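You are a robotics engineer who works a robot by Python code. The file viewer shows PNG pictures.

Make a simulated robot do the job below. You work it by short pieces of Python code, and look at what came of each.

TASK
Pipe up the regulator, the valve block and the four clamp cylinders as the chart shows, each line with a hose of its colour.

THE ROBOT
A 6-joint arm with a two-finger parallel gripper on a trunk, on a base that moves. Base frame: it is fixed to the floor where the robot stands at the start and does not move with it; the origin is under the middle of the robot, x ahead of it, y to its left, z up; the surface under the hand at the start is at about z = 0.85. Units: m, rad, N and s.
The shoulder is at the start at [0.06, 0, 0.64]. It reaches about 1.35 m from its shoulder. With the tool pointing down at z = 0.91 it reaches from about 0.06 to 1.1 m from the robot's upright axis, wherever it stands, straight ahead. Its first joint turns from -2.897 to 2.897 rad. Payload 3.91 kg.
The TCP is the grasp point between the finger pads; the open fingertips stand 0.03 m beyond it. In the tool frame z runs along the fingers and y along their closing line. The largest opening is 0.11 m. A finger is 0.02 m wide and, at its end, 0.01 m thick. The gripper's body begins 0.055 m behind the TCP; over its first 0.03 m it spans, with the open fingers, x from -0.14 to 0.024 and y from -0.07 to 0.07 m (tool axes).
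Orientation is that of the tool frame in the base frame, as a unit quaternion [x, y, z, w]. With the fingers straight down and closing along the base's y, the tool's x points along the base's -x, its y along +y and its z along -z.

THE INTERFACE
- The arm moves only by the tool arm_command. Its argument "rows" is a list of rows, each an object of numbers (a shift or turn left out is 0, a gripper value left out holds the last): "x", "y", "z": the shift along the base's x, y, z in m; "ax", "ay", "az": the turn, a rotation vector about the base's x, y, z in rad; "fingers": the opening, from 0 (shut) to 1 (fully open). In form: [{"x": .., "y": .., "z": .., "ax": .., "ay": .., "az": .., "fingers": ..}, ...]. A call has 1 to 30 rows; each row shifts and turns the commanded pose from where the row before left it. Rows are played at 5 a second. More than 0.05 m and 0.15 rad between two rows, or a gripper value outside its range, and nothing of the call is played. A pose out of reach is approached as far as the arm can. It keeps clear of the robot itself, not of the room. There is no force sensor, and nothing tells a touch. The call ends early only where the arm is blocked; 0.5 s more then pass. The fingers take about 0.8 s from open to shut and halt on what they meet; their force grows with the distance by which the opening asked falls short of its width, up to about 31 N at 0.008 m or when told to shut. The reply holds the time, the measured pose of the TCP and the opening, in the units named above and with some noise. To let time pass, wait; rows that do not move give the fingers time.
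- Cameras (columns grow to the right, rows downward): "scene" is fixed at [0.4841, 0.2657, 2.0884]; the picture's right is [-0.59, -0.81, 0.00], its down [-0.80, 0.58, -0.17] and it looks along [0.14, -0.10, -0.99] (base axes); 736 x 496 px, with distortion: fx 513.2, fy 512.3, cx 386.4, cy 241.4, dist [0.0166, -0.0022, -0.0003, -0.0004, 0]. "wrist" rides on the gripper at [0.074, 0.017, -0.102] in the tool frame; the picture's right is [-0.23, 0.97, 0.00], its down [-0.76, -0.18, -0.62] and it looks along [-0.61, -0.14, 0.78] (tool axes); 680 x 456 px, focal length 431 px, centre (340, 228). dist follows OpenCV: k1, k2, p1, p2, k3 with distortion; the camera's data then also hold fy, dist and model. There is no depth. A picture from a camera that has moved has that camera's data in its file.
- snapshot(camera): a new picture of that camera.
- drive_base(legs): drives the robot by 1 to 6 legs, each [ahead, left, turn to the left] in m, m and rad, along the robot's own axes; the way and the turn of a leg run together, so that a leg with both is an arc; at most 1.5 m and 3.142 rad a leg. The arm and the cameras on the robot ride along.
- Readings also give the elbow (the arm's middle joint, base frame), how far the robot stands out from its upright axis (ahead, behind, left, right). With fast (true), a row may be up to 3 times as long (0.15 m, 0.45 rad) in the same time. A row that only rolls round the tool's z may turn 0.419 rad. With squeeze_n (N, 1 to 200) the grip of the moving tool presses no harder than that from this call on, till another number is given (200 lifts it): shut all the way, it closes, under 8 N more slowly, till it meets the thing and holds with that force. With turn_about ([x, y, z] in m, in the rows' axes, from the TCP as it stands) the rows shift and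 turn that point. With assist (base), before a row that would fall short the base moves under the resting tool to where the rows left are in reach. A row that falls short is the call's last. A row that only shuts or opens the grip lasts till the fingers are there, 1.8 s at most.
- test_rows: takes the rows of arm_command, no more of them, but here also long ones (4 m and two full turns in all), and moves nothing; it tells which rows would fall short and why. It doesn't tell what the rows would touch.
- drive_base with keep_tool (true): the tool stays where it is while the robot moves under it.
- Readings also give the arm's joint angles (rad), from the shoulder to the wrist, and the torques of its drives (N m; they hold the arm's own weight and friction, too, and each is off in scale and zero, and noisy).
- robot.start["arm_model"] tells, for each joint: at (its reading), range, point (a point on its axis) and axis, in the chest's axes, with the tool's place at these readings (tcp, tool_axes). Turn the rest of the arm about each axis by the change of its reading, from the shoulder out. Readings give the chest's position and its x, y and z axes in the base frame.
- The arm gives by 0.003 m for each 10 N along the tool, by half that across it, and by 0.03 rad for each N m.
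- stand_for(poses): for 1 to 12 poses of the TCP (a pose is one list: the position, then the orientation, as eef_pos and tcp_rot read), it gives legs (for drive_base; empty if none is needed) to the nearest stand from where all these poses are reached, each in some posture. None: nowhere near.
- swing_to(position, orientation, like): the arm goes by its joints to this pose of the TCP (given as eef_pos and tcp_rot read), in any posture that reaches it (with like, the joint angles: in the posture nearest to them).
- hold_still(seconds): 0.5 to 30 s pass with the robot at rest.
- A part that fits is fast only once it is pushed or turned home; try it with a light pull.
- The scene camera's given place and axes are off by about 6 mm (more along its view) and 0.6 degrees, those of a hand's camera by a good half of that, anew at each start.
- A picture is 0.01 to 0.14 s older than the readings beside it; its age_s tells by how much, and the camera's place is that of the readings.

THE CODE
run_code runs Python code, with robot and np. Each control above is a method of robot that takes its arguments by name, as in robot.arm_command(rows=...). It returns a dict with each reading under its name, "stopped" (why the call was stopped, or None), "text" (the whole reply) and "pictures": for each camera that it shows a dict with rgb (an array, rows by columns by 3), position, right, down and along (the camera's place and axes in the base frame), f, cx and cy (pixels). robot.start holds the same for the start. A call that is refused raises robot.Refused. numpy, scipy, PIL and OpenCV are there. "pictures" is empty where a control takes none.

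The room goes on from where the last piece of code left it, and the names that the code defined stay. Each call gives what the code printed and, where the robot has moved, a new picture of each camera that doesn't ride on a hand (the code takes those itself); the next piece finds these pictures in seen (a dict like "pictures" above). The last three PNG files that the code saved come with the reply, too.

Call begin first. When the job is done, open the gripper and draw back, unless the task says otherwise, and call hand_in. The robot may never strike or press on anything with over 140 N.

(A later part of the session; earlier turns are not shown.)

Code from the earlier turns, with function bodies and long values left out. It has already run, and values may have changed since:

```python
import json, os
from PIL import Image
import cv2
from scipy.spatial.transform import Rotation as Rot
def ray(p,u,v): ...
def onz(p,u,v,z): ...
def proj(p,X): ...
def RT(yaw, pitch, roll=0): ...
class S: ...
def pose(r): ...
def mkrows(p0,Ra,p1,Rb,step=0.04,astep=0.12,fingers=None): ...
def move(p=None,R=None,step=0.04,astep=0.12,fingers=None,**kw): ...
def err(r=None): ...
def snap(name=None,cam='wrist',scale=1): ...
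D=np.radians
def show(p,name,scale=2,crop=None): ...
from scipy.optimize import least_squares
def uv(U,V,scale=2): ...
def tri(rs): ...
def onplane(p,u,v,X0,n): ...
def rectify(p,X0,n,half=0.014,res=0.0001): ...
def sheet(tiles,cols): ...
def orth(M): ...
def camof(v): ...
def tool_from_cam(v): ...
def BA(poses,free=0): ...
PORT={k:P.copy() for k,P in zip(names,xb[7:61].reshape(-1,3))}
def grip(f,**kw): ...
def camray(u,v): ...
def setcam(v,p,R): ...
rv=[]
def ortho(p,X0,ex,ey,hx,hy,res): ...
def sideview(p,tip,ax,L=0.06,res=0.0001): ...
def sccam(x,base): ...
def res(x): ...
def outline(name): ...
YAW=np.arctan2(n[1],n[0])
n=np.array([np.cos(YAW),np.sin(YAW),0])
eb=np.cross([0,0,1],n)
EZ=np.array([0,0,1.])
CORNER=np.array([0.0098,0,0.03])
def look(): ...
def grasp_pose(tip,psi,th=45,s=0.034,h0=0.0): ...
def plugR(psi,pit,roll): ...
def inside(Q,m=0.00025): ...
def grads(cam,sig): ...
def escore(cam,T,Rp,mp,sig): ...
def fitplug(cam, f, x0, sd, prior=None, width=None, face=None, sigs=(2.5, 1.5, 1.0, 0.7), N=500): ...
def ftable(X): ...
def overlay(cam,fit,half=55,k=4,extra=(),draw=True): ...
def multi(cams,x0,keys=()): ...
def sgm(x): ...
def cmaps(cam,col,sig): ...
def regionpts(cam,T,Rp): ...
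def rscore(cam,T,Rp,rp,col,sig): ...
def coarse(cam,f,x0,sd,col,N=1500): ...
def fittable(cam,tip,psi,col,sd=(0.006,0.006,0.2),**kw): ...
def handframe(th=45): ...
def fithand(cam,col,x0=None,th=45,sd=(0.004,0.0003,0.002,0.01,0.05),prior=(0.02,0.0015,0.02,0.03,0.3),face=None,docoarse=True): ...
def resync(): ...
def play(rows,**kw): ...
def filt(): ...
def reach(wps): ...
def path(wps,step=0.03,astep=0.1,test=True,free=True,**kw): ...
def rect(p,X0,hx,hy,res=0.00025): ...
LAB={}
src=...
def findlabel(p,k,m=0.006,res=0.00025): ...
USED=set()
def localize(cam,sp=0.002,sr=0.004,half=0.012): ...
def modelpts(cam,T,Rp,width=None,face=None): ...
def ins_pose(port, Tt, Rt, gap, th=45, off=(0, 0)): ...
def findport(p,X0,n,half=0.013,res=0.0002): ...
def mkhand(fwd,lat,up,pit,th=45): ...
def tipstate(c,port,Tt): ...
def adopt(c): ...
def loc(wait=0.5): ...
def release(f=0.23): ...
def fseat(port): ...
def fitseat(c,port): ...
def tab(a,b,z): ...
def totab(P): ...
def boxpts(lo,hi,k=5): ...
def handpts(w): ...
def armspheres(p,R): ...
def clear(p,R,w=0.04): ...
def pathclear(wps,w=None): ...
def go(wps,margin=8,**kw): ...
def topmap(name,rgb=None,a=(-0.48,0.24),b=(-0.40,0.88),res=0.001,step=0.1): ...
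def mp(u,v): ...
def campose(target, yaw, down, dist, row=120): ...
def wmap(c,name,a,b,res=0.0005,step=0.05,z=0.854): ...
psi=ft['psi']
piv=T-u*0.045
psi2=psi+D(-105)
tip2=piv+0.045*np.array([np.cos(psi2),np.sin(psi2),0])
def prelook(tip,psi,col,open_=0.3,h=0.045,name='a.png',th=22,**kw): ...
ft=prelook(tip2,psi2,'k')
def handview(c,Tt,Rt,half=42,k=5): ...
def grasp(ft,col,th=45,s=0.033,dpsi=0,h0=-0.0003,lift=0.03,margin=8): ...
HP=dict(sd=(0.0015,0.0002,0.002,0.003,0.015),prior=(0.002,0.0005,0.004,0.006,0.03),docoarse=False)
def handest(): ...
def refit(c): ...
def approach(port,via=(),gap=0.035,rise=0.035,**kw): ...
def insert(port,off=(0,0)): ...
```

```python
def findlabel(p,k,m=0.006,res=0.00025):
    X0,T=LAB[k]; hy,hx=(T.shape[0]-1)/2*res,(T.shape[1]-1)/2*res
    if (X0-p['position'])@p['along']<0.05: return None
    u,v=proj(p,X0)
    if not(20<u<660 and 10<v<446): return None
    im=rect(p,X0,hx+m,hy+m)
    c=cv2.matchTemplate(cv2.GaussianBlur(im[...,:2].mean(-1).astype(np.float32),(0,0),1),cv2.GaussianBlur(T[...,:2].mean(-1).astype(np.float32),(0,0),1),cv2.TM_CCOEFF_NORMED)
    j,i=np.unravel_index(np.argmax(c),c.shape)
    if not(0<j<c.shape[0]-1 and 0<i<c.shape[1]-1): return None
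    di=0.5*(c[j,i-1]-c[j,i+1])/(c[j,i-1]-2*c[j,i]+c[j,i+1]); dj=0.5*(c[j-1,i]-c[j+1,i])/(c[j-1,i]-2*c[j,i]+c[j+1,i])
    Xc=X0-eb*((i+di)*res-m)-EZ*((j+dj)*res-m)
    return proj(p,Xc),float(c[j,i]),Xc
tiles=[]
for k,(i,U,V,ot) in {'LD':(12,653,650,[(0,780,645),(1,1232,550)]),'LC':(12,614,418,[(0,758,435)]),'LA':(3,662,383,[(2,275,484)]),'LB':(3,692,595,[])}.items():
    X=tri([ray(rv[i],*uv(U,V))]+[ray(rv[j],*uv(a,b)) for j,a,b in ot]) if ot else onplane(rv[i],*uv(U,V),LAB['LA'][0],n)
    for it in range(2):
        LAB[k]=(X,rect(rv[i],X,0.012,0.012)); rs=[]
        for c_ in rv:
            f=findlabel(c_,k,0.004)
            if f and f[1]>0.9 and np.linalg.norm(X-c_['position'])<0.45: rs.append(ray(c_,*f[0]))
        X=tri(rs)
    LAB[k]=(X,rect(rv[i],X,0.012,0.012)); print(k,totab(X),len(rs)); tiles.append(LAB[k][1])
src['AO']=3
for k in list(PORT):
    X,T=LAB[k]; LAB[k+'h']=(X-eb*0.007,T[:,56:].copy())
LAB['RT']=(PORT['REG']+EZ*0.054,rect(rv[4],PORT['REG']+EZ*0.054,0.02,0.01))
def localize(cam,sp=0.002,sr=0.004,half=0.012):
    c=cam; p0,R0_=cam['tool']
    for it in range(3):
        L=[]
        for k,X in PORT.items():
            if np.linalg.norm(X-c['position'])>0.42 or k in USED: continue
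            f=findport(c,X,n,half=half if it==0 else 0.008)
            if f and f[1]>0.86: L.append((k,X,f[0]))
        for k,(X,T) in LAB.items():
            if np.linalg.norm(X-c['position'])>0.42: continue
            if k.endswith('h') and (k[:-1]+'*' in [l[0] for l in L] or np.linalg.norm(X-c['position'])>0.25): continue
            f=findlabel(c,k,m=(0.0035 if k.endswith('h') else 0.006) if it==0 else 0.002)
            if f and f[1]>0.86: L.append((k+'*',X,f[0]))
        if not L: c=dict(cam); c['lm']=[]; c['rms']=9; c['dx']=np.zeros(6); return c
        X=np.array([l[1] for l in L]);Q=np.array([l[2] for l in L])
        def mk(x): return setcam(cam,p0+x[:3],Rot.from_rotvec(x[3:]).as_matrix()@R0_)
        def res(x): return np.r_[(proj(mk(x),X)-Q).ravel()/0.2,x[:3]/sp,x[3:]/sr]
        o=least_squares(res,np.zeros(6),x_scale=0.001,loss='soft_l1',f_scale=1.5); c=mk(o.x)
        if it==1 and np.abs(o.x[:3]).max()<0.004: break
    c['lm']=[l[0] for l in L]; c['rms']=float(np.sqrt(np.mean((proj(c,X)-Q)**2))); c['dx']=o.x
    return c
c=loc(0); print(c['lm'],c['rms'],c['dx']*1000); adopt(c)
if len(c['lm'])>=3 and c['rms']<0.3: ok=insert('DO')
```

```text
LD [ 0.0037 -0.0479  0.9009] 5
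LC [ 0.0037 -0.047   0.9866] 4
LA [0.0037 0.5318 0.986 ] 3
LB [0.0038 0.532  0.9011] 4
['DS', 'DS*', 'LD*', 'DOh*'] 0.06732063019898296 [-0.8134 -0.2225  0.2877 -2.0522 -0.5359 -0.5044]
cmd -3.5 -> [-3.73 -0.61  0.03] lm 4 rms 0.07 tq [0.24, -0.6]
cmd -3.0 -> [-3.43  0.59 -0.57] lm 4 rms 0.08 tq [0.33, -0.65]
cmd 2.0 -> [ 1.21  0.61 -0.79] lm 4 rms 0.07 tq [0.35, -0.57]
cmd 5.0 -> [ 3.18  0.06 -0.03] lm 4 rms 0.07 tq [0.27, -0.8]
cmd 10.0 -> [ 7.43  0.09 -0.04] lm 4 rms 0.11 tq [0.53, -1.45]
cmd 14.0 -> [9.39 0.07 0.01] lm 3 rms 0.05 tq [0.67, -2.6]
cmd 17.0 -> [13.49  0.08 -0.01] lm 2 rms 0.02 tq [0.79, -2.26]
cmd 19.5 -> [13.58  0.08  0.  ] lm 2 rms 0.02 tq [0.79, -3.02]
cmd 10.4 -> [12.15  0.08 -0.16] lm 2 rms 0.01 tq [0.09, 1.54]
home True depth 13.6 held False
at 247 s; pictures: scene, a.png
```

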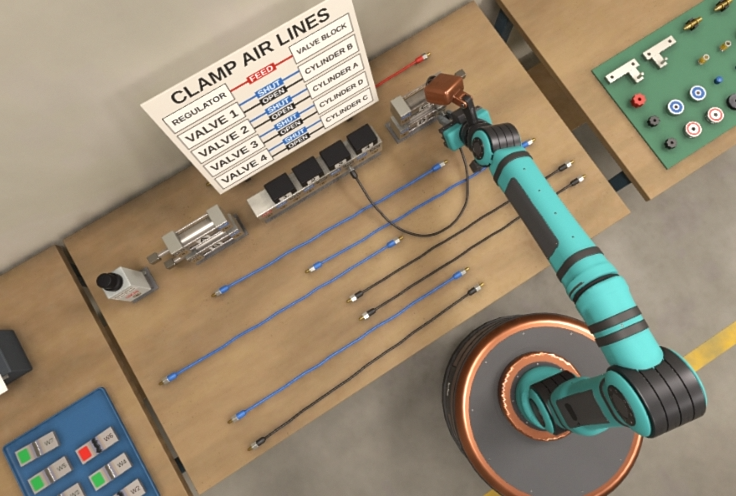

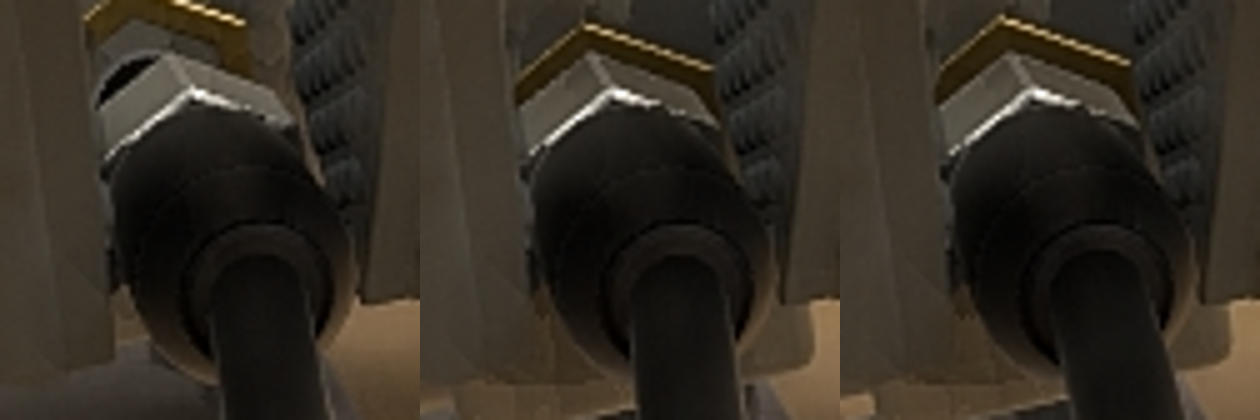

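```python
def probe(port,deps,off=(0,0)):
    for dep in deps:
        move(*ins_pose(port,S.Tt,S.Rt,-dep*0.001,S.th,off),step=0.0015); c=loc(); s_=tipstate(c,port,S.Tt)
        print('cmd %.1f -> %s lm %d rms %.2f tq %s'%(dep,np.round(s_,2),len(c['lm']),c['rms'],S.last['joint torques'][4:6]))
    return c
c=probe('DO',(13.4,16,18.5,21,17,14,12.5,11.5,10.5,9.5,13,17,19.5,14.5))
```

```text
cmd 13.4 -> [12.11  0.08 -0.05] lm 2 rms 0.02 tq [0.46, -0.73]
cmd 16.0 -> [12.31  0.09 -0.02] lm 2 rms 0.02 tq [0.66, -1.9]
cmd 18.5 -> [13.58  0.09 -0.02] lm 2 rms 0.02 tq [0.74, -2.61]
cmd 21.0 -> [13.65  0.1   0.02] lm 2 rms 0.02 tq [1.02, -3.79]
cmd 17.0 -> [13.59  0.09 -0.04] lm 2 rms 0.02 tq [0.73, -2.29]
cmd 14.0 -> [13.42  0.08 -0.1 ] lm 2 rms 0.02 tq [0.48, -0.58]
cmd 12.5 -> [13.39  0.08 -0.14] lm 2 rms 0.01 tq [0.17, 0.58]
cmd 11.5 -> [13.37  0.08 -0.13] lm 2 rms 0.01 tq [0.15, 0.66]
cmd 10.5 -> [13.01  0.07 -0.2 ] lm 2 rms 0.01 tq [0.03, 1.69]
cmd 9.5 -> [11.75  0.08 -0.22] lm 2 rms 0.01 tq [-0.02, 1.75]
cmd 13.0 -> [11.78  0.08 -0.11] lm 2 rms 0.01 tq [0.32, -0.62]
cmd 17.0 -> [12.37  0.08 -0.03] lm 2 rms 0.02 tq [0.62, -2.24]
cmd 19.5 -> [13.57  0.07  0.01] lm 2 rms 0.02 tq [0.99, -3.51]
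cmd 14.5 -> [13.54  0.08 -0.08] lm 2 rms 0.02 tq [0.53, -1.16]
at 262 s; pictures: scene
```

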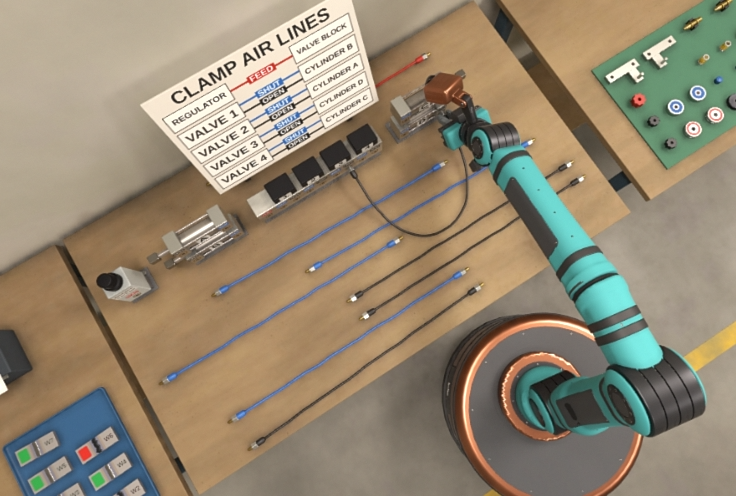

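```python
def insert(port,off=(0,0)):
    Tt,Rt,th=S.Tt,S.Rt,S.th; log=[]
    def step(dep,st=0.0015,pr=True):
        move(*ins_pose(port,Tt,Rt,-dep*0.001,th,off),step=st); c=loc(); s_=tipstate(c,port,Tt)
        if pr: print('cmd %.1f -> %s lm %d rms %.2f tq %s'%(dep,np.round(s_,2),len(c['lm']),c['rms'],S.last['joint torques'][5]))
        if len(c['lm'])<1: raise RuntimeError('no landmarks')
        return c,s_
    es=[]
    for dep in (-8,-5.5):
        c,s_=step(dep,0.006,False); es.append(c['tool'][0]-S.p)
    S.p=S.p+np.mean(es,0)
    c,s_=step(-3.2,0.002); cfree=c
    e=np.array([s_[1]-off[0]*1000,s_[2]-off[1]*1000])
    if np.hypot(*e)>0.6: S.p=S.p+0.0006*(eb*e[0]+EZ*e[1])
    for dep in (2,5):
        c,s_=step(dep)
        if dep-s_[0]>3.0:
            print('blocked at the mouth'); step(-4); return False
    prev=s_[0]; ok=False
    for dep in (10,14,17,19.5,21.5,23,24.5):
        c,s_=step(dep)
        if s_[0]>10.5 and prev>10.5 and s_[0]-prev<0.5 and dep-s_[0]>5.7: ok=True; break
        if dep-s_[0]>9.5: break
        prev=s_[0]
    home=s_[0]; cp=c
    c,s2=step(home-1.7); held=abs(s2[0]-home)<0.6
    c,s3=step(home+5.5); step(home+0.8,pr=False)
    sheet([handview(x,Tt,Rt) for x in (cfree,cp,c)],3).save('a.png')
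    print('home',ok,'depth %.1f'%home,'held',held); return ok and held
def release(port,f=0.23,back=0.04):
    grip(f); USED.add(port)
    path([(S.p+EZ*0.004-n*0.012,S.R),(S.p+EZ*0.03-n*(back-0.01),S.R),(S.p+EZ*0.07-n*(back+0.02),S.R)],step=0.01)
print(pathclear([(S.p+EZ*0.004-n*0.012,S.R),(S.p+EZ*0.03-n*0.03,S.R),(S.p+EZ*0.07-n*0.06,S.R)],0.026))
release('DO')
PARKR=(np.array([0.45,-0.36,1.2]),RT(D(-20),D(30)))
go([(S.p+[-0.05,0,0.1],S.R),PARKR]); topmap('a.png')
```

```text
(16, 'copper', 'cylR')
at 269 s; pictures: scene, a.png
```

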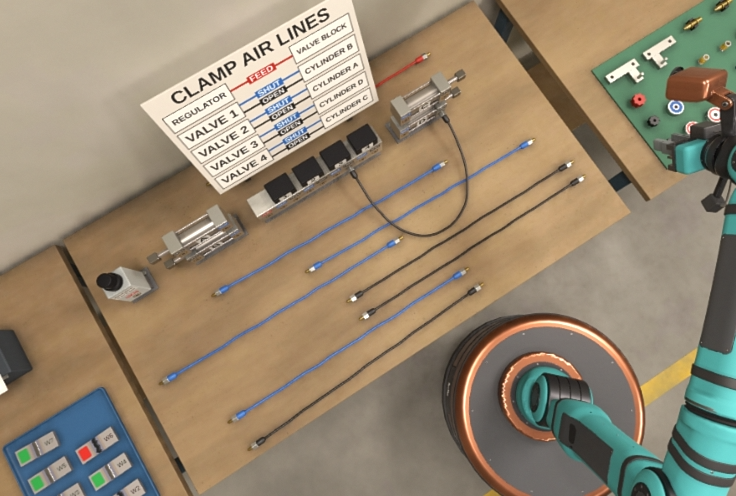

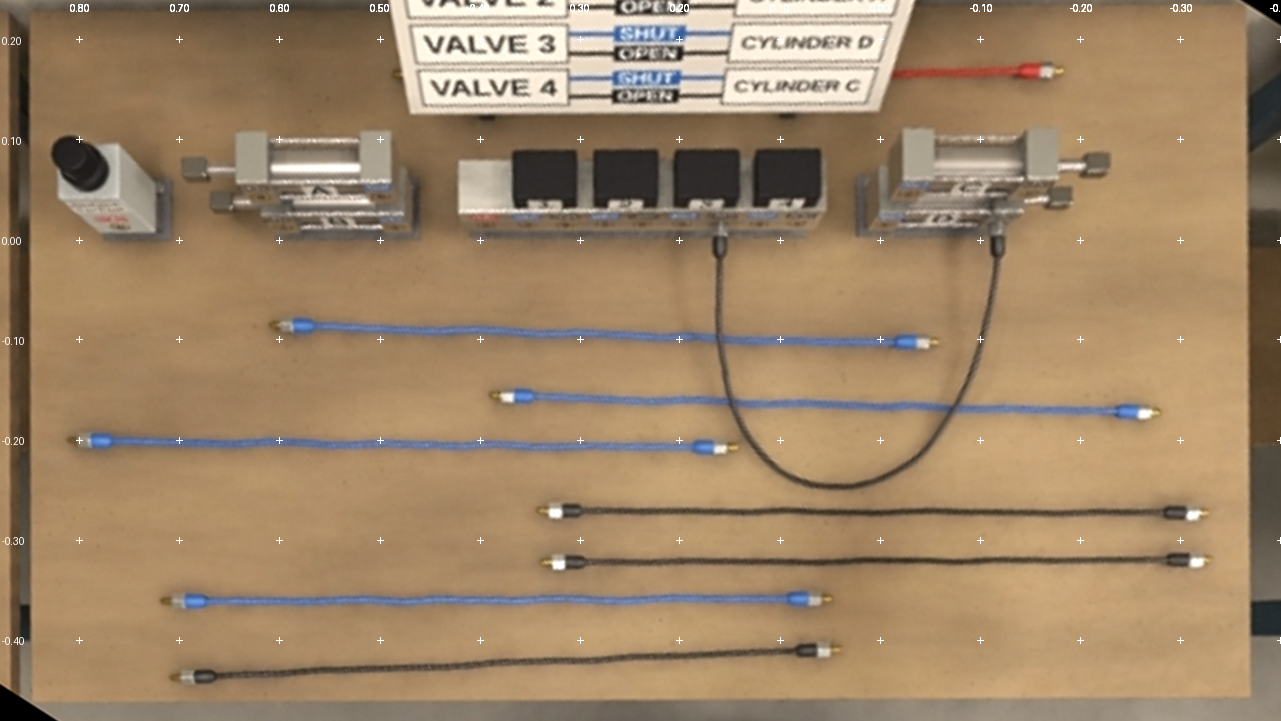

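```python
def TT(deg): return YAW+D(deg)
tip=mp(939,343); psi=TT(-92)
go([(np.array([0.6,-0.15,1.15]),RT(psi,D(22))),grasp_pose(tip,psi,22,h0=0.15)])
ft=prelook(tip,psi,'b',h=0.05)
print(clear(*grasp_pose(ft['T'],ft['psi'],45,0.033))[:4])
```

```text
prelook: score 2.32 colour 2.09 tip(a,b) [-0.1029 -0.0583] psi(table) -90.6 roll 27 shift [0.1862 0.6577] 1
[(27, 'cam', 'table'), (41, 'wrist', 'valves'), (42, 'copper', 'cylR'), (43, 'body', 'block')]
at 278 s; pictures: scene, a.png
```

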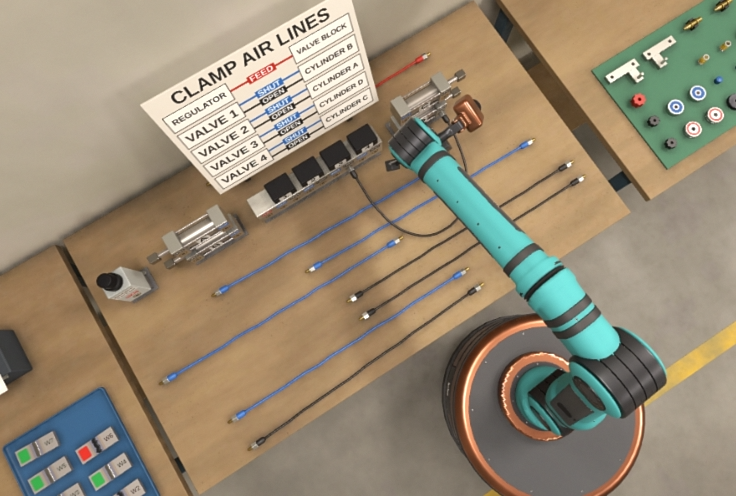

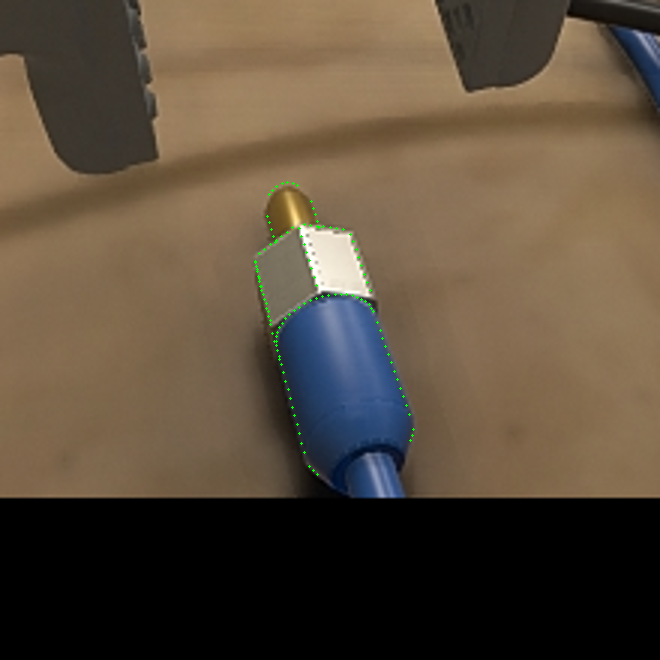

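```python
h=grasp(ft,'b')
os.replace('a.png','b.png')
def plugpose(a,b,z,deg,th=None):
    R=RT(TT(deg),D(S.th if th is None else th)); return tab(a,b,z)-R@CORNER,R
if S.last['grip_width']>0.012: c=approach('DS',via=[plugpose(-0.11,-0.02,0.91,-85),plugpose(-0.10,0.0,0.925,-20)])
```

```text
torque change [ 0.08  1.93 -0.25  0.85  0.02 -0.14 -0.09]
width 0.015 0.015
score 1.69  s30 fwd 4.4 lat -0.2 up 6.8 | yaw -0.3 pitch 0.2 roll 90 | tip [34.4 -0.3  7. ]
score 1.88  s30 fwd 3.0 lat 0.0 up 7.2 | yaw -0.3 pitch 0.1 roll 31 | tip [33.  -0.1  7.2]
['DS', 'V4O', 'V4S', 'DO*', 'V4O*', 'V4S*', 'DSh*'] rms 0.07 [-2.5056  1.338   0.608  -0.6844 -1.3086 -0.0817]
score 1.92  s30 fwd 1.6 lat 0.1 up 7.6 | yaw -0.4 pitch 0.9 roll 34 | tip [31.6 -0.1  8.1] 0.015
hand (array([31.5975, -0.0887,  8.053 ]), np.float64(0.9350738970835173))
at 290 s; pictures: scene, b.png, a.png
```

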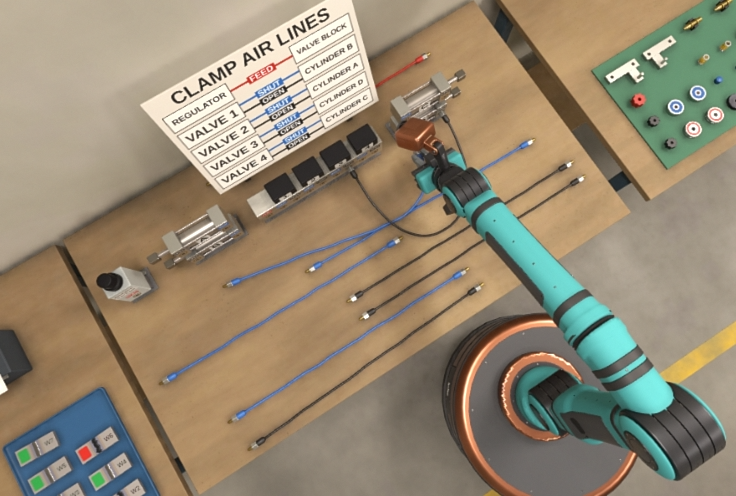

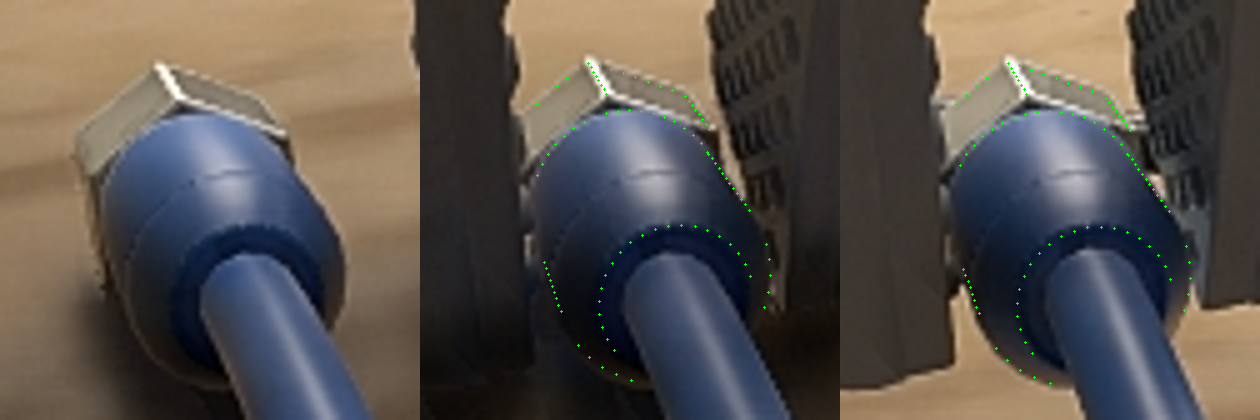

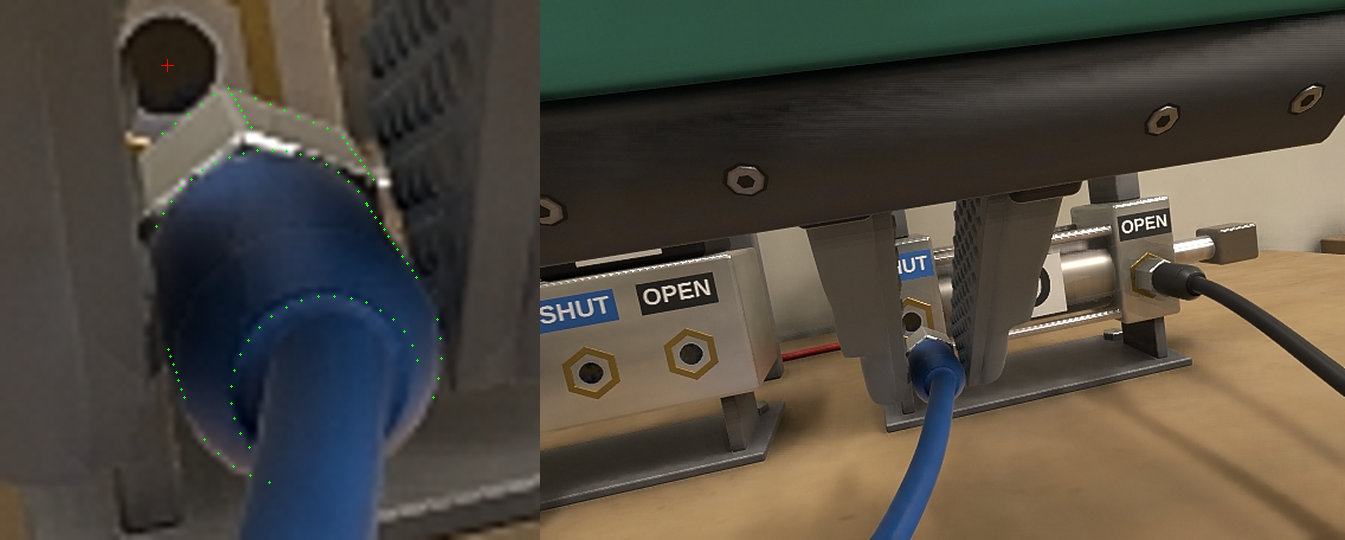

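```python
def handest():
    hs=sorted(S.hand,key=lambda h:-h['score']); hs=[h for h in hs if h['score']>hs[0]['score']-0.6]
    F=handframe(S.th); tip=np.mean([F.T@(h['Tt']-CORNER) for h in hs],0)*1000; pit=np.mean([np.degrees(h['x'][4]) for h in hs])
    S.Tt,S.Rt=mkhand(tip[0]-0.4,0.0,tip[2]-0.3,pit*0.6,S.th); return tip,pit
def approach(port,via=(),gap=0.035,rise=0.035,**kw):
    handest()
    go(list(via)+[ins_pose(port,S.Tt,S.Rt,gap+0.02,S.th,off=(0,rise))],step=0.02,**kw)
    go([ins_pose(port,S.Tt,S.Rt,gap,S.th)],step=0.012); c=loc(); print(c['lm'],'rms %.2f'%c['rms'],c['dx']*1000)
    if len(c['lm'])>=2: adopt(c)
    h=refit(c); print(h['txt'],S.last['grip_width'])
    def pix(x): return proj(c,c['tool'][0]+c['tool'][1]@(x['Tt']-x['Rt'][:,0]*np.array([[0.02],[0.045]])))
    old=[x for x in S.hand if np.abs(pix(x)-pix(h)).max()<2.0]
    S.hand=old+[h]; print('hand',len(S.hand),handest())
    a=Image.fromarray(overlay(c,h,45,6,extra=[(PORT[port],'red')])); b=Image.fromarray(c['rgb']).rotate(180).resize((805,540),Image.LANCZOS)
    o=Image.new('RGB',(1345,540)); o.paste(a,(0,0)); o.paste(b,(540,0)); o.save('a.png'); return c
S.Tt,S.Rt=mkhand(32.4,0,7.15,0.3)
ok=insert('DS')
if ok: release('DS'); go([(S.p+[-0.05,0,0.1],S.R),PARKR]); topmap('b.png')
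```

```text
cmd -3.2 -> [-2.58 -0.68  0.09] lm 5 rms 0.05 tq -0.68
cmd 2.0 -> [1.78 0.38 0.  ] lm 5 rms 0.04 tq -0.85
cmd 5.0 -> [ 3.62  0.35 -0.  ] lm 5 rms 0.04 tq -1.32
cmd 10.0 -> [7.31 0.33 0.03] lm 5 rms 0.06 tq -2.26
cmd 14.0 -> [10.7   0.25  0.05] lm 5 rms 0.09 tq -2.62
cmd 17.0 -> [12.69  0.23  0.05] lm 5 rms 0.09 tq -3.02
cmd 19.5 -> [12.79  0.12  0.05] lm 5 rms 0.12 tq -4.28
cmd 11.1 -> [12.57  0.12 -0.  ] lm 5 rms 0.07 tq 0.13
cmd 18.3 -> [12.77  0.11  0.03] lm 5 rms 0.10 tq -3.34
home True depth 12.8 held True
at 316 s; pictures: scene, a.png, b.png
```

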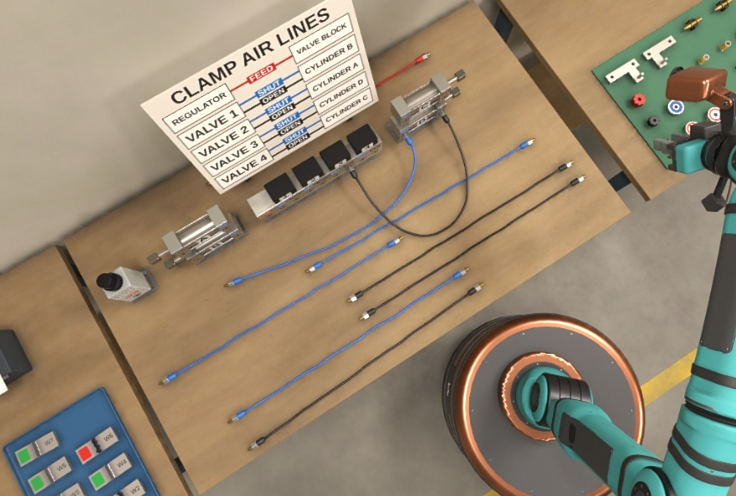

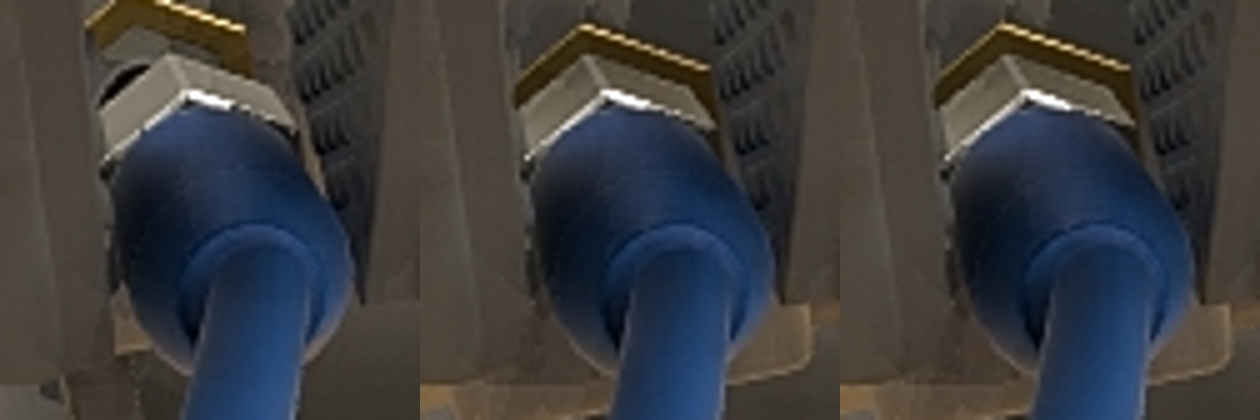

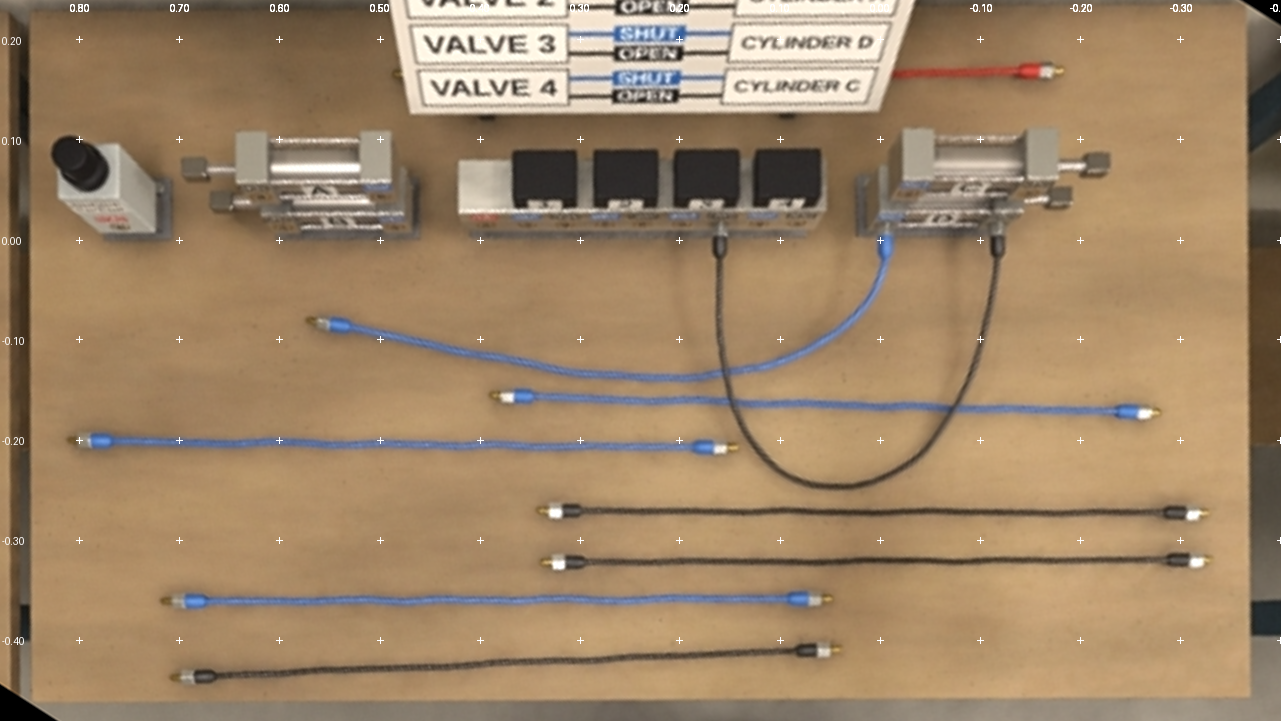

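```python
tip=mp(738,448); psi=TT(-91)
go([(np.array([0.6,0.0,1.15]),RT(psi,D(22))),grasp_pose(tip,psi,22,h0=0.15)])
ft=prelook(tip,psi,'b',h=0.05,name='c.png')
if ft['score']>1.8 and ft['cs']>1.4:
    h=grasp(ft,'b'); os.replace('a.png','b.png')
    if S.last['grip_width']>0.012: c=approach('CS',via=[plugpose(-0.22,0.16,0.95,-88),plugpose(-0.21,-0.02,0.99,-70),plugpose(-0.14,0.0,1.01,-20)],rise=0.02)
```

```text
prelook: score 2.34 colour 2.10 tip(a,b) [-0.2085  0.1422] psi(table) -91.4 roll 29 shift [-0.5224  0.2302] 0
torque change [-1.45  2.71 -0.12  1.52  0.96 -0.03 -0.11]
width 0.0148 0.0148
score 1.80  s30 fwd 3.0 lat 0.0 up 8.1 | yaw 0.1 pitch 2.5 roll 1 | tip [33.   0.1  9.4]
score 2.27  s30 fwd 2.3 lat 0.0 up 7.7 | yaw -0.0 pitch 0.3 roll 28 | tip [32.3  0.   7.8]
['CS', 'CO', 'DO*', 'CO*', 'V4O*', 'V4S*', 'LD*', 'CSh*'] rms 0.06 [-0.927   1.3908 -2.0153 -0.1177 -0.4476  0.3158]
score 2.07  s30 fwd 2.7 lat -0.0 up 7.3 | yaw 0.1 pitch 0.9 roll 28 | tip [32.6  0.   7.8] 0.0147
Traceback (most recent call last):
  File "code47", line 7, in <module>
    if S.last['grip_width']>0.012: c=approach('CS',via=[plugpose(-0.22,0.16,0.95,-88),plugpose(-0.21,-0.02,0.99,-70),plugpose(-0.14,0.0,1.01,-20)],rise=0.02)
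                                     ~~~~~~~~^^^^^^^^^^^^^^^^^^^^^^^^^^^^^^^^^^^^^^^^^^^^^^^^^^^^^^^^^^^^^^^^^^^^^^^^^^^^^^^^^^^^^^^^^^^^^^^^^^^^^^^^^^^^^^^^
  File "code46", line 13, in approach
    old=[x for x in S.hand if np.abs(pix(x)-pix(h)).max()<2.0]
                                     ~~~^^^
  File "code46", line 12, in pix
    def pix(x): return proj(c,c['tool'][0]+c['tool'][1]@(x['Tt']-x['Rt'][:,0]*np.array([[0.02],[0.045]])))
                                           ~~~~~~~~~~~~^^~~~~~~~~~~~~~~~~~~~~~~~~~~~~~~~~~~~~~~~~~~~~~~~~
ValueError: matmul: Input operand 1 has a mismatch in its core dimension 0, with gufunc signature (n?,k),(k,m?)->(n?,m?) (size 2 is different from 3)
at 338 s; pictures: scene, c.png, b.png
```

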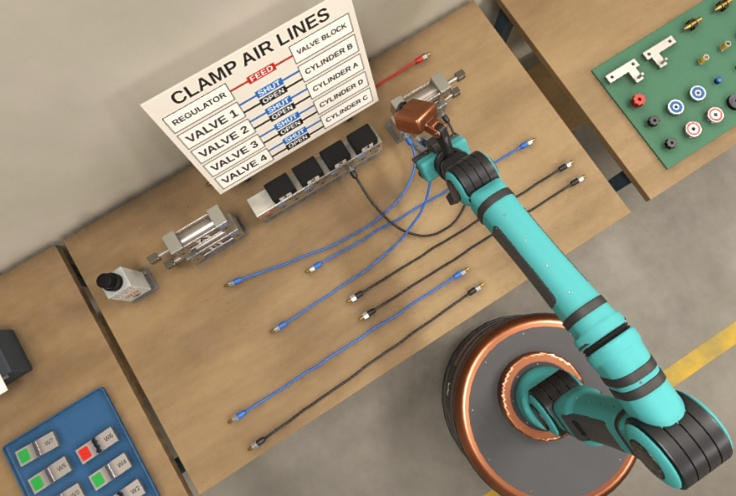

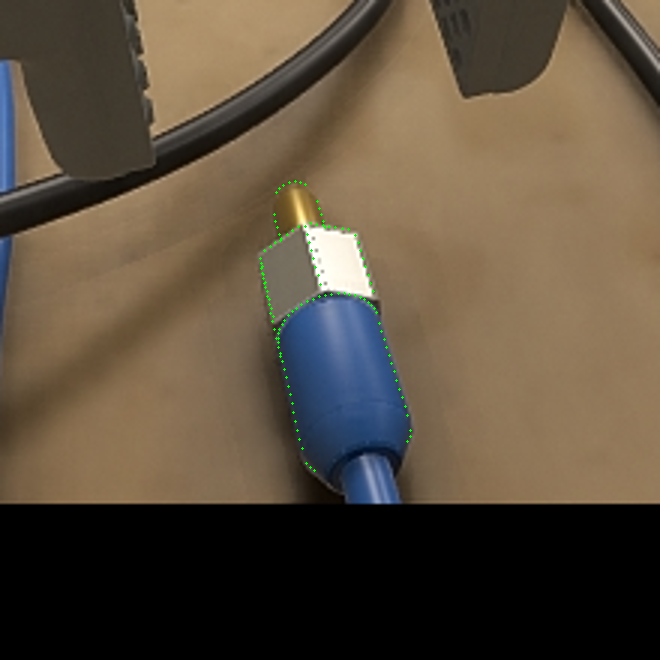

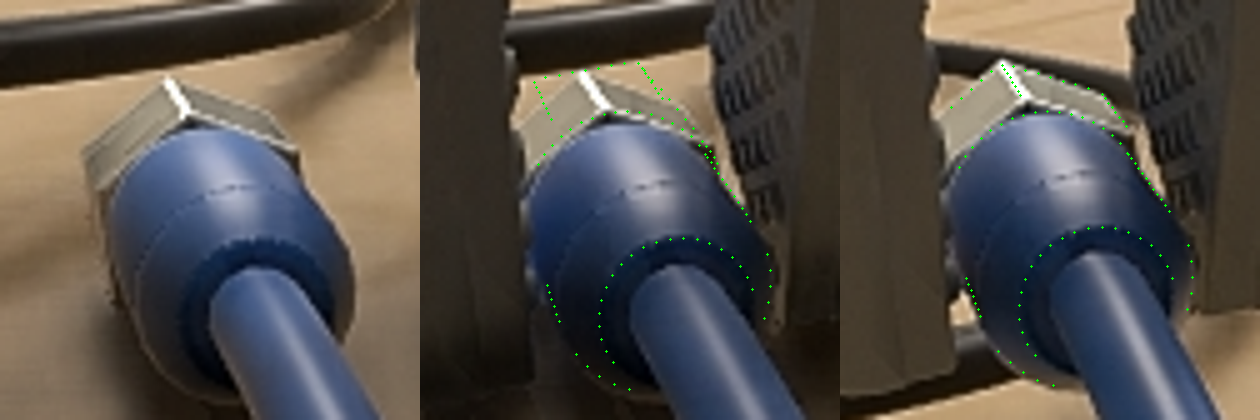

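```python
def check(port):
    c=loc(); print(len(c['lm']),'lm rms %.2f'%c['rms'],c['dx']*1000)
    if len(c['lm'])>=2: adopt(c)
    h=refit(c); print(h['txt'],S.last['grip_width'])
    def pix(x): return proj(c,c['tool'][0]+(x['Tt']-x['Rt'][:,0]*np.array([[0.02],[0.045]]))@c['tool'][1].T)
    old=[x for x in S.hand if np.abs(pix(x)-pix(h)).max()<2.0]
    S.hand=old+[h]; print('hand',len(S.hand),handest())
    a=Image.fromarray(overlay(c,h,45,5,extra=[(PORT[port],'red')])); b=Image.fromarray(c['rgb']).rotate(180)
    o=Image.new('RGB',(1130,456)); o.paste(a,(0,0)); o.paste(b,(450,0)); o.save('c.png')
    S.ready=len(c['lm'])>=3 and c['rms']<0.3 and len(S.hand)>=2 and h['score']>1.5
    return c
def approach(port,via=(),gap=0.035,rise=0.035,**kw):
    handest()
    go(list(via)+[ins_pose(port,S.Tt,S.Rt,gap+0.02,S.th,off=(0,rise))],step=0.02,**kw)
    go([ins_pose(port,S.Tt,S.Rt,gap,S.th)],step=0.012); return check(port)
c=check('CS')
if S.ready:
    ok=insert('CS')
    if ok: release('CS'); go([(S.p+[-0.05,0,0.1],S.R),PARKR]); topmap('b.png')
```

```text
7 lm rms 0.04 [-0.0173 -0.0747  0.0299  0.1348 -0.1679  0.4486]
score 2.10  s30 fwd 2.7 lat -0.0 up 7.3 | yaw 0.1 pitch 0.9 roll -32 | tip [32.6  0.   7.8] 0.0147
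hand 2 (array([32.4711,  0.013 ,  7.8061]), np.float64(0.6104210629941467))
cmd -3.2 -> [-3.59  0.44 -0.37] lm 6 rms 0.04 tq -0.63
cmd 2.0 -> [ 1.42 -0.02  0.2 ] lm 6 rms 0.03 tq -0.77
cmd 5.0 -> [ 3.62 -0.01  0.17] lm 6 rms 0.03 tq -1.41
cmd 10.0 -> [ 7.17 -0.01  0.18] lm 6 rms 0.03 tq -2.38
cmd 14.0 -> [10.25  0.01  0.18] lm 6 rms 0.04 tq -2.7
cmd 17.0 -> [12.47  0.01  0.16] lm 6 rms 0.04 tq -2.96
cmd 19.5 -> [12.5   0.03  0.11] lm 6 rms 0.05 tq -4.58
cmd 10.8 -> [12.46  0.03  0.21] lm 5 rms 0.04 tq 0.01
cmd 18.0 -> [12.52  0.03  0.14] lm 6 rms 0.04 tq -3.04
home True depth 12.5 held True
at 363 s; pictures: scene, c.png, a.png, b.png
```

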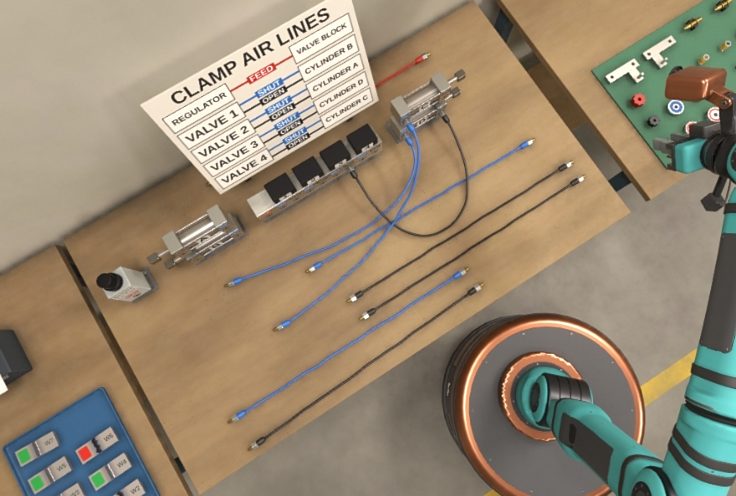

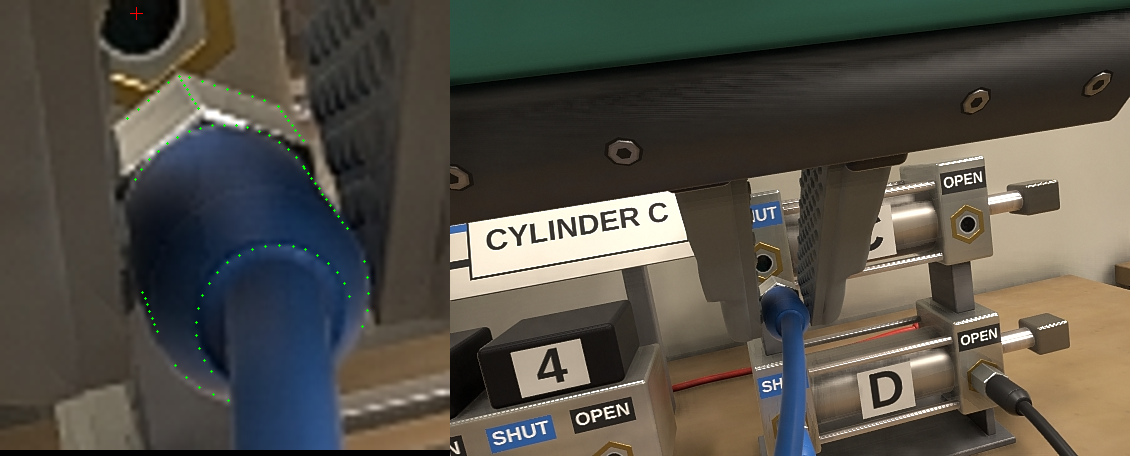

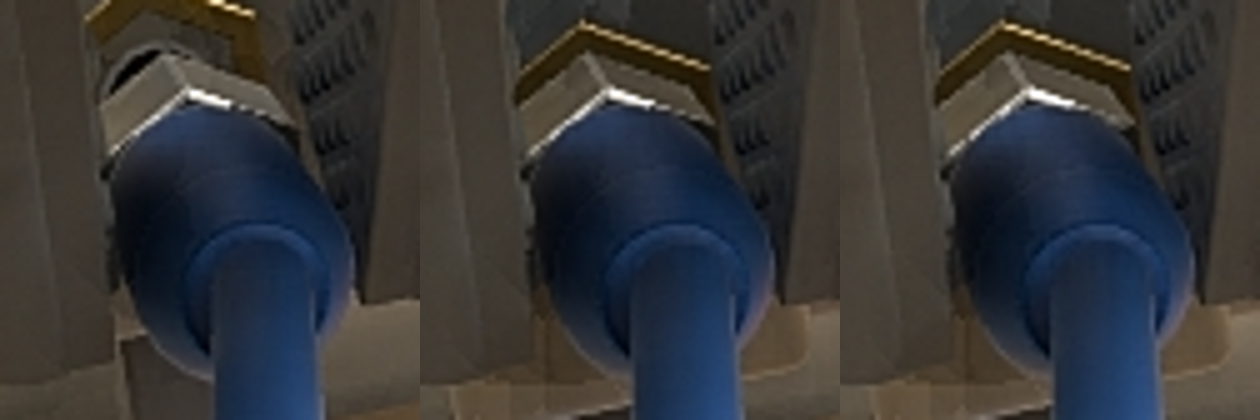

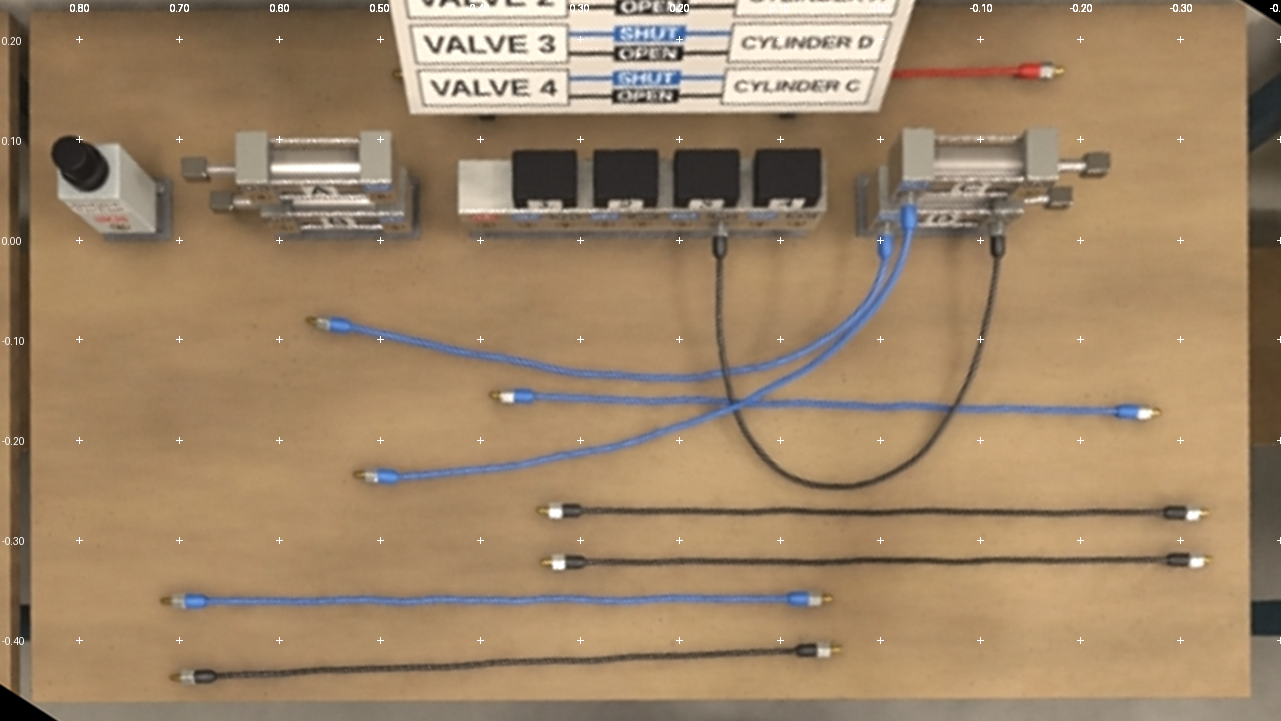

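```python
def fetch(tip,deg,col,via=None,**kw):
    psi=TT(deg)
    go((via or [])+[grasp_pose(tip,psi,22,h0=0.16)],step=0.04,astep=0.13)
    ft=prelook(tip,psi,col,h=0.05,name='b.png'); S.ft=ft
    if not(ft['score']>1.8 and ft['cs']>1.3): raise RuntimeError('poor plug fit')
    kw.setdefault('h0',0.0003)
    h=grasp(ft,col,**kw)
    a=Image.open('b.png').resize((420,420)); b=Image.open('a.png'); o=Image.new('RGB',(1260,420)); o.paste(a,(0,0)); o.paste(b.crop((0,0,420,420)),(420,0)); o.paste(b.crop((840,0,1260,420)),(840,0)); os.remove('a.png'); o.save('b.png')
    if not 0.0135<S.last['grip_width']<0.0175: raise RuntimeError('odd grip width')
    return h
h=fetch(mp(353,474),86,'b',via=[(np.array([0.55,0.1,1.2]),RT(0,D(22)))])
c=approach('V4S',via=[plugpose(-0.20,0.46,0.95,75),plugpose(-0.12,0.30,0.99,30),plugpose(-0.10,0.15,0.97,3)])
```

```text
prelook: score 2.14 colour 2.13 tip(a,b) [-0.232   0.5283] psi(table) 85.8 roll 26 shift [2.1211 1.0943] 1
torque change [ 0.25  0.01 -0.33  0.54  0.04 -0.04 -0.03]
width 0.0148 0.0148
score 1.48  s30 fwd 2.3 lat 0.0 up 6.7 | yaw 0.1 pitch 1.3 roll 31 | tip [32.3  0.1  7.4]
score 1.72  s30 fwd 1.8 lat -0.1 up 6.4 | yaw -0.1 pitch 0.9 roll 29 | tip [31.8 -0.1  6.8]
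8 lm rms 0.06 [-0.4375  0.7346  0.0622  0.3584  0.1614  4.1018]
score 1.82  s30 fwd 1.1 lat -0.1 up 6.3 | yaw 0.1 pitch 0.4 roll 25 | tip [31.1 -0.   6.6] 0.0148
hand 2 (array([31.4131, -0.0511,  6.6814]), np.float64(0.6450495273688582))
at 386 s; pictures: scene, b.png, c.png
```

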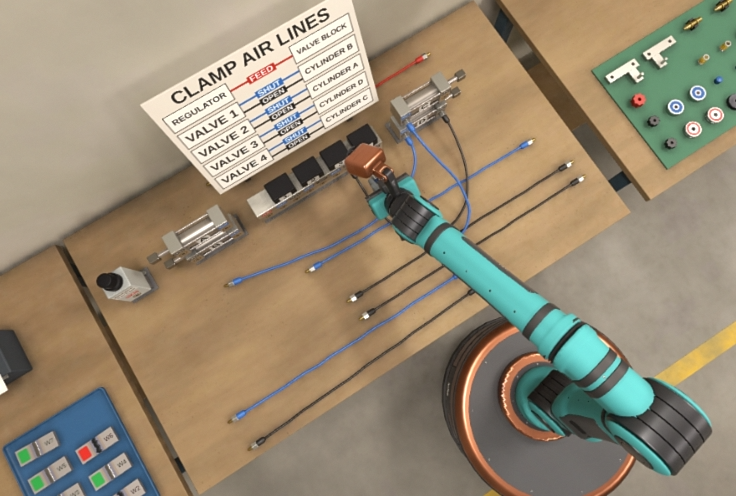

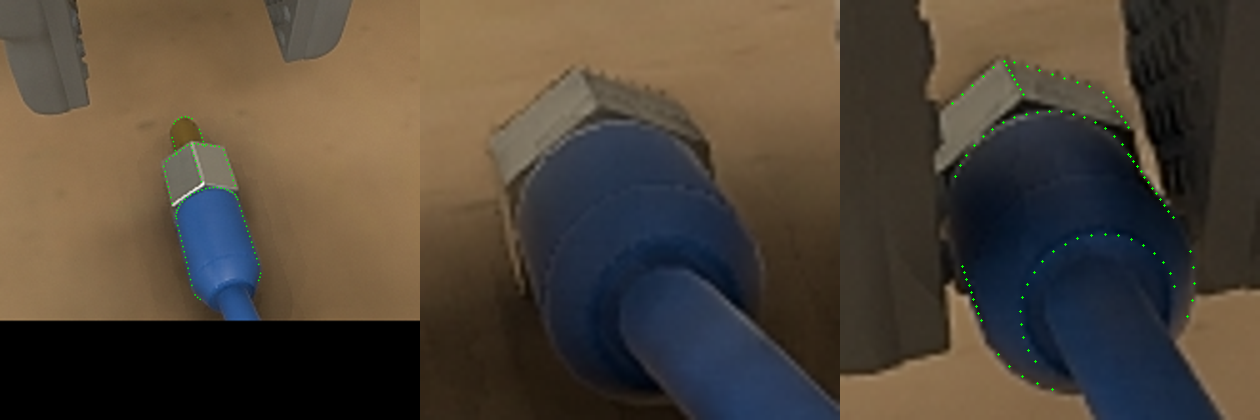

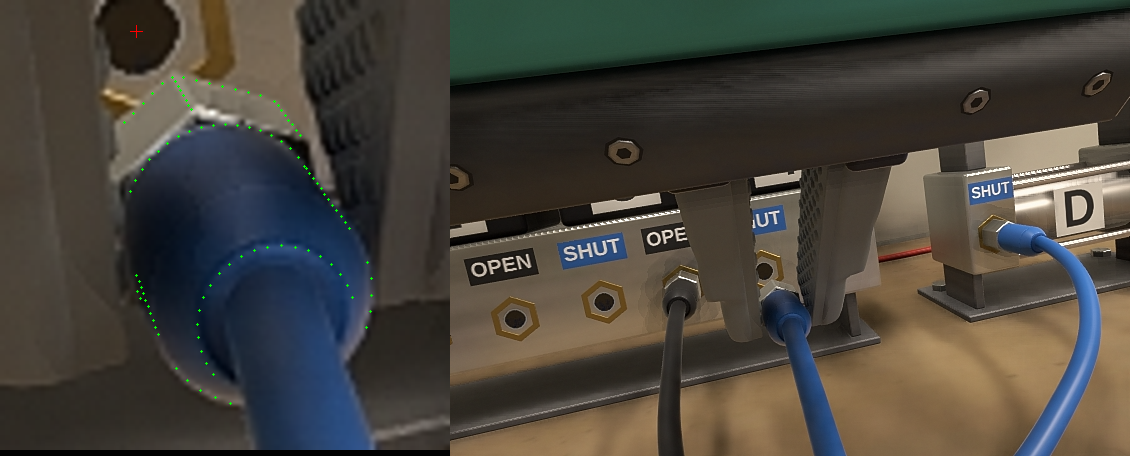

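```python
def finish(port,park=None,**kw):
    ok=insert(port)
    if ok:
        release(port); go([(S.p+[-0.05,0,0.1],S.R),park or PARKR],step=0.04); topmap('b.png',**kw)
    return ok
if S.ready: finish('V4S')
```

```text
cmd -3.2 -> [-3.45  0.27  0.38] lm 7 rms 0.05 tq -0.59
cmd 2.0 -> [ 1.55 -0.01  0.24] lm 6 rms 0.03 tq -0.71
cmd 5.0 -> [ 3.64 -0.05  0.27] lm 5 rms 0.02 tq -1.4
cmd 10.0 -> [ 7.28 -0.06  0.3 ] lm 6 rms 0.05 tq -2.05
cmd 14.0 -> [10.49 -0.06  0.28] lm 6 rms 0.05 tq -2.31
cmd 17.0 -> [12.82 -0.05  0.26] lm 6 rms 0.05 tq -2.68
cmd 19.5 -> [12.88 -0.02  0.25] lm 6 rms 0.08 tq -3.78
cmd 11.2 -> [12.72  0.01  0.14] lm 6 rms 0.05 tq 0.29
cmd 18.4 -> [12.87  0.    0.22] lm 6 rms 0.05 tq -2.86
home True depth 12.9 held True
at 411 s; pictures: scene, a.png, b.png
```

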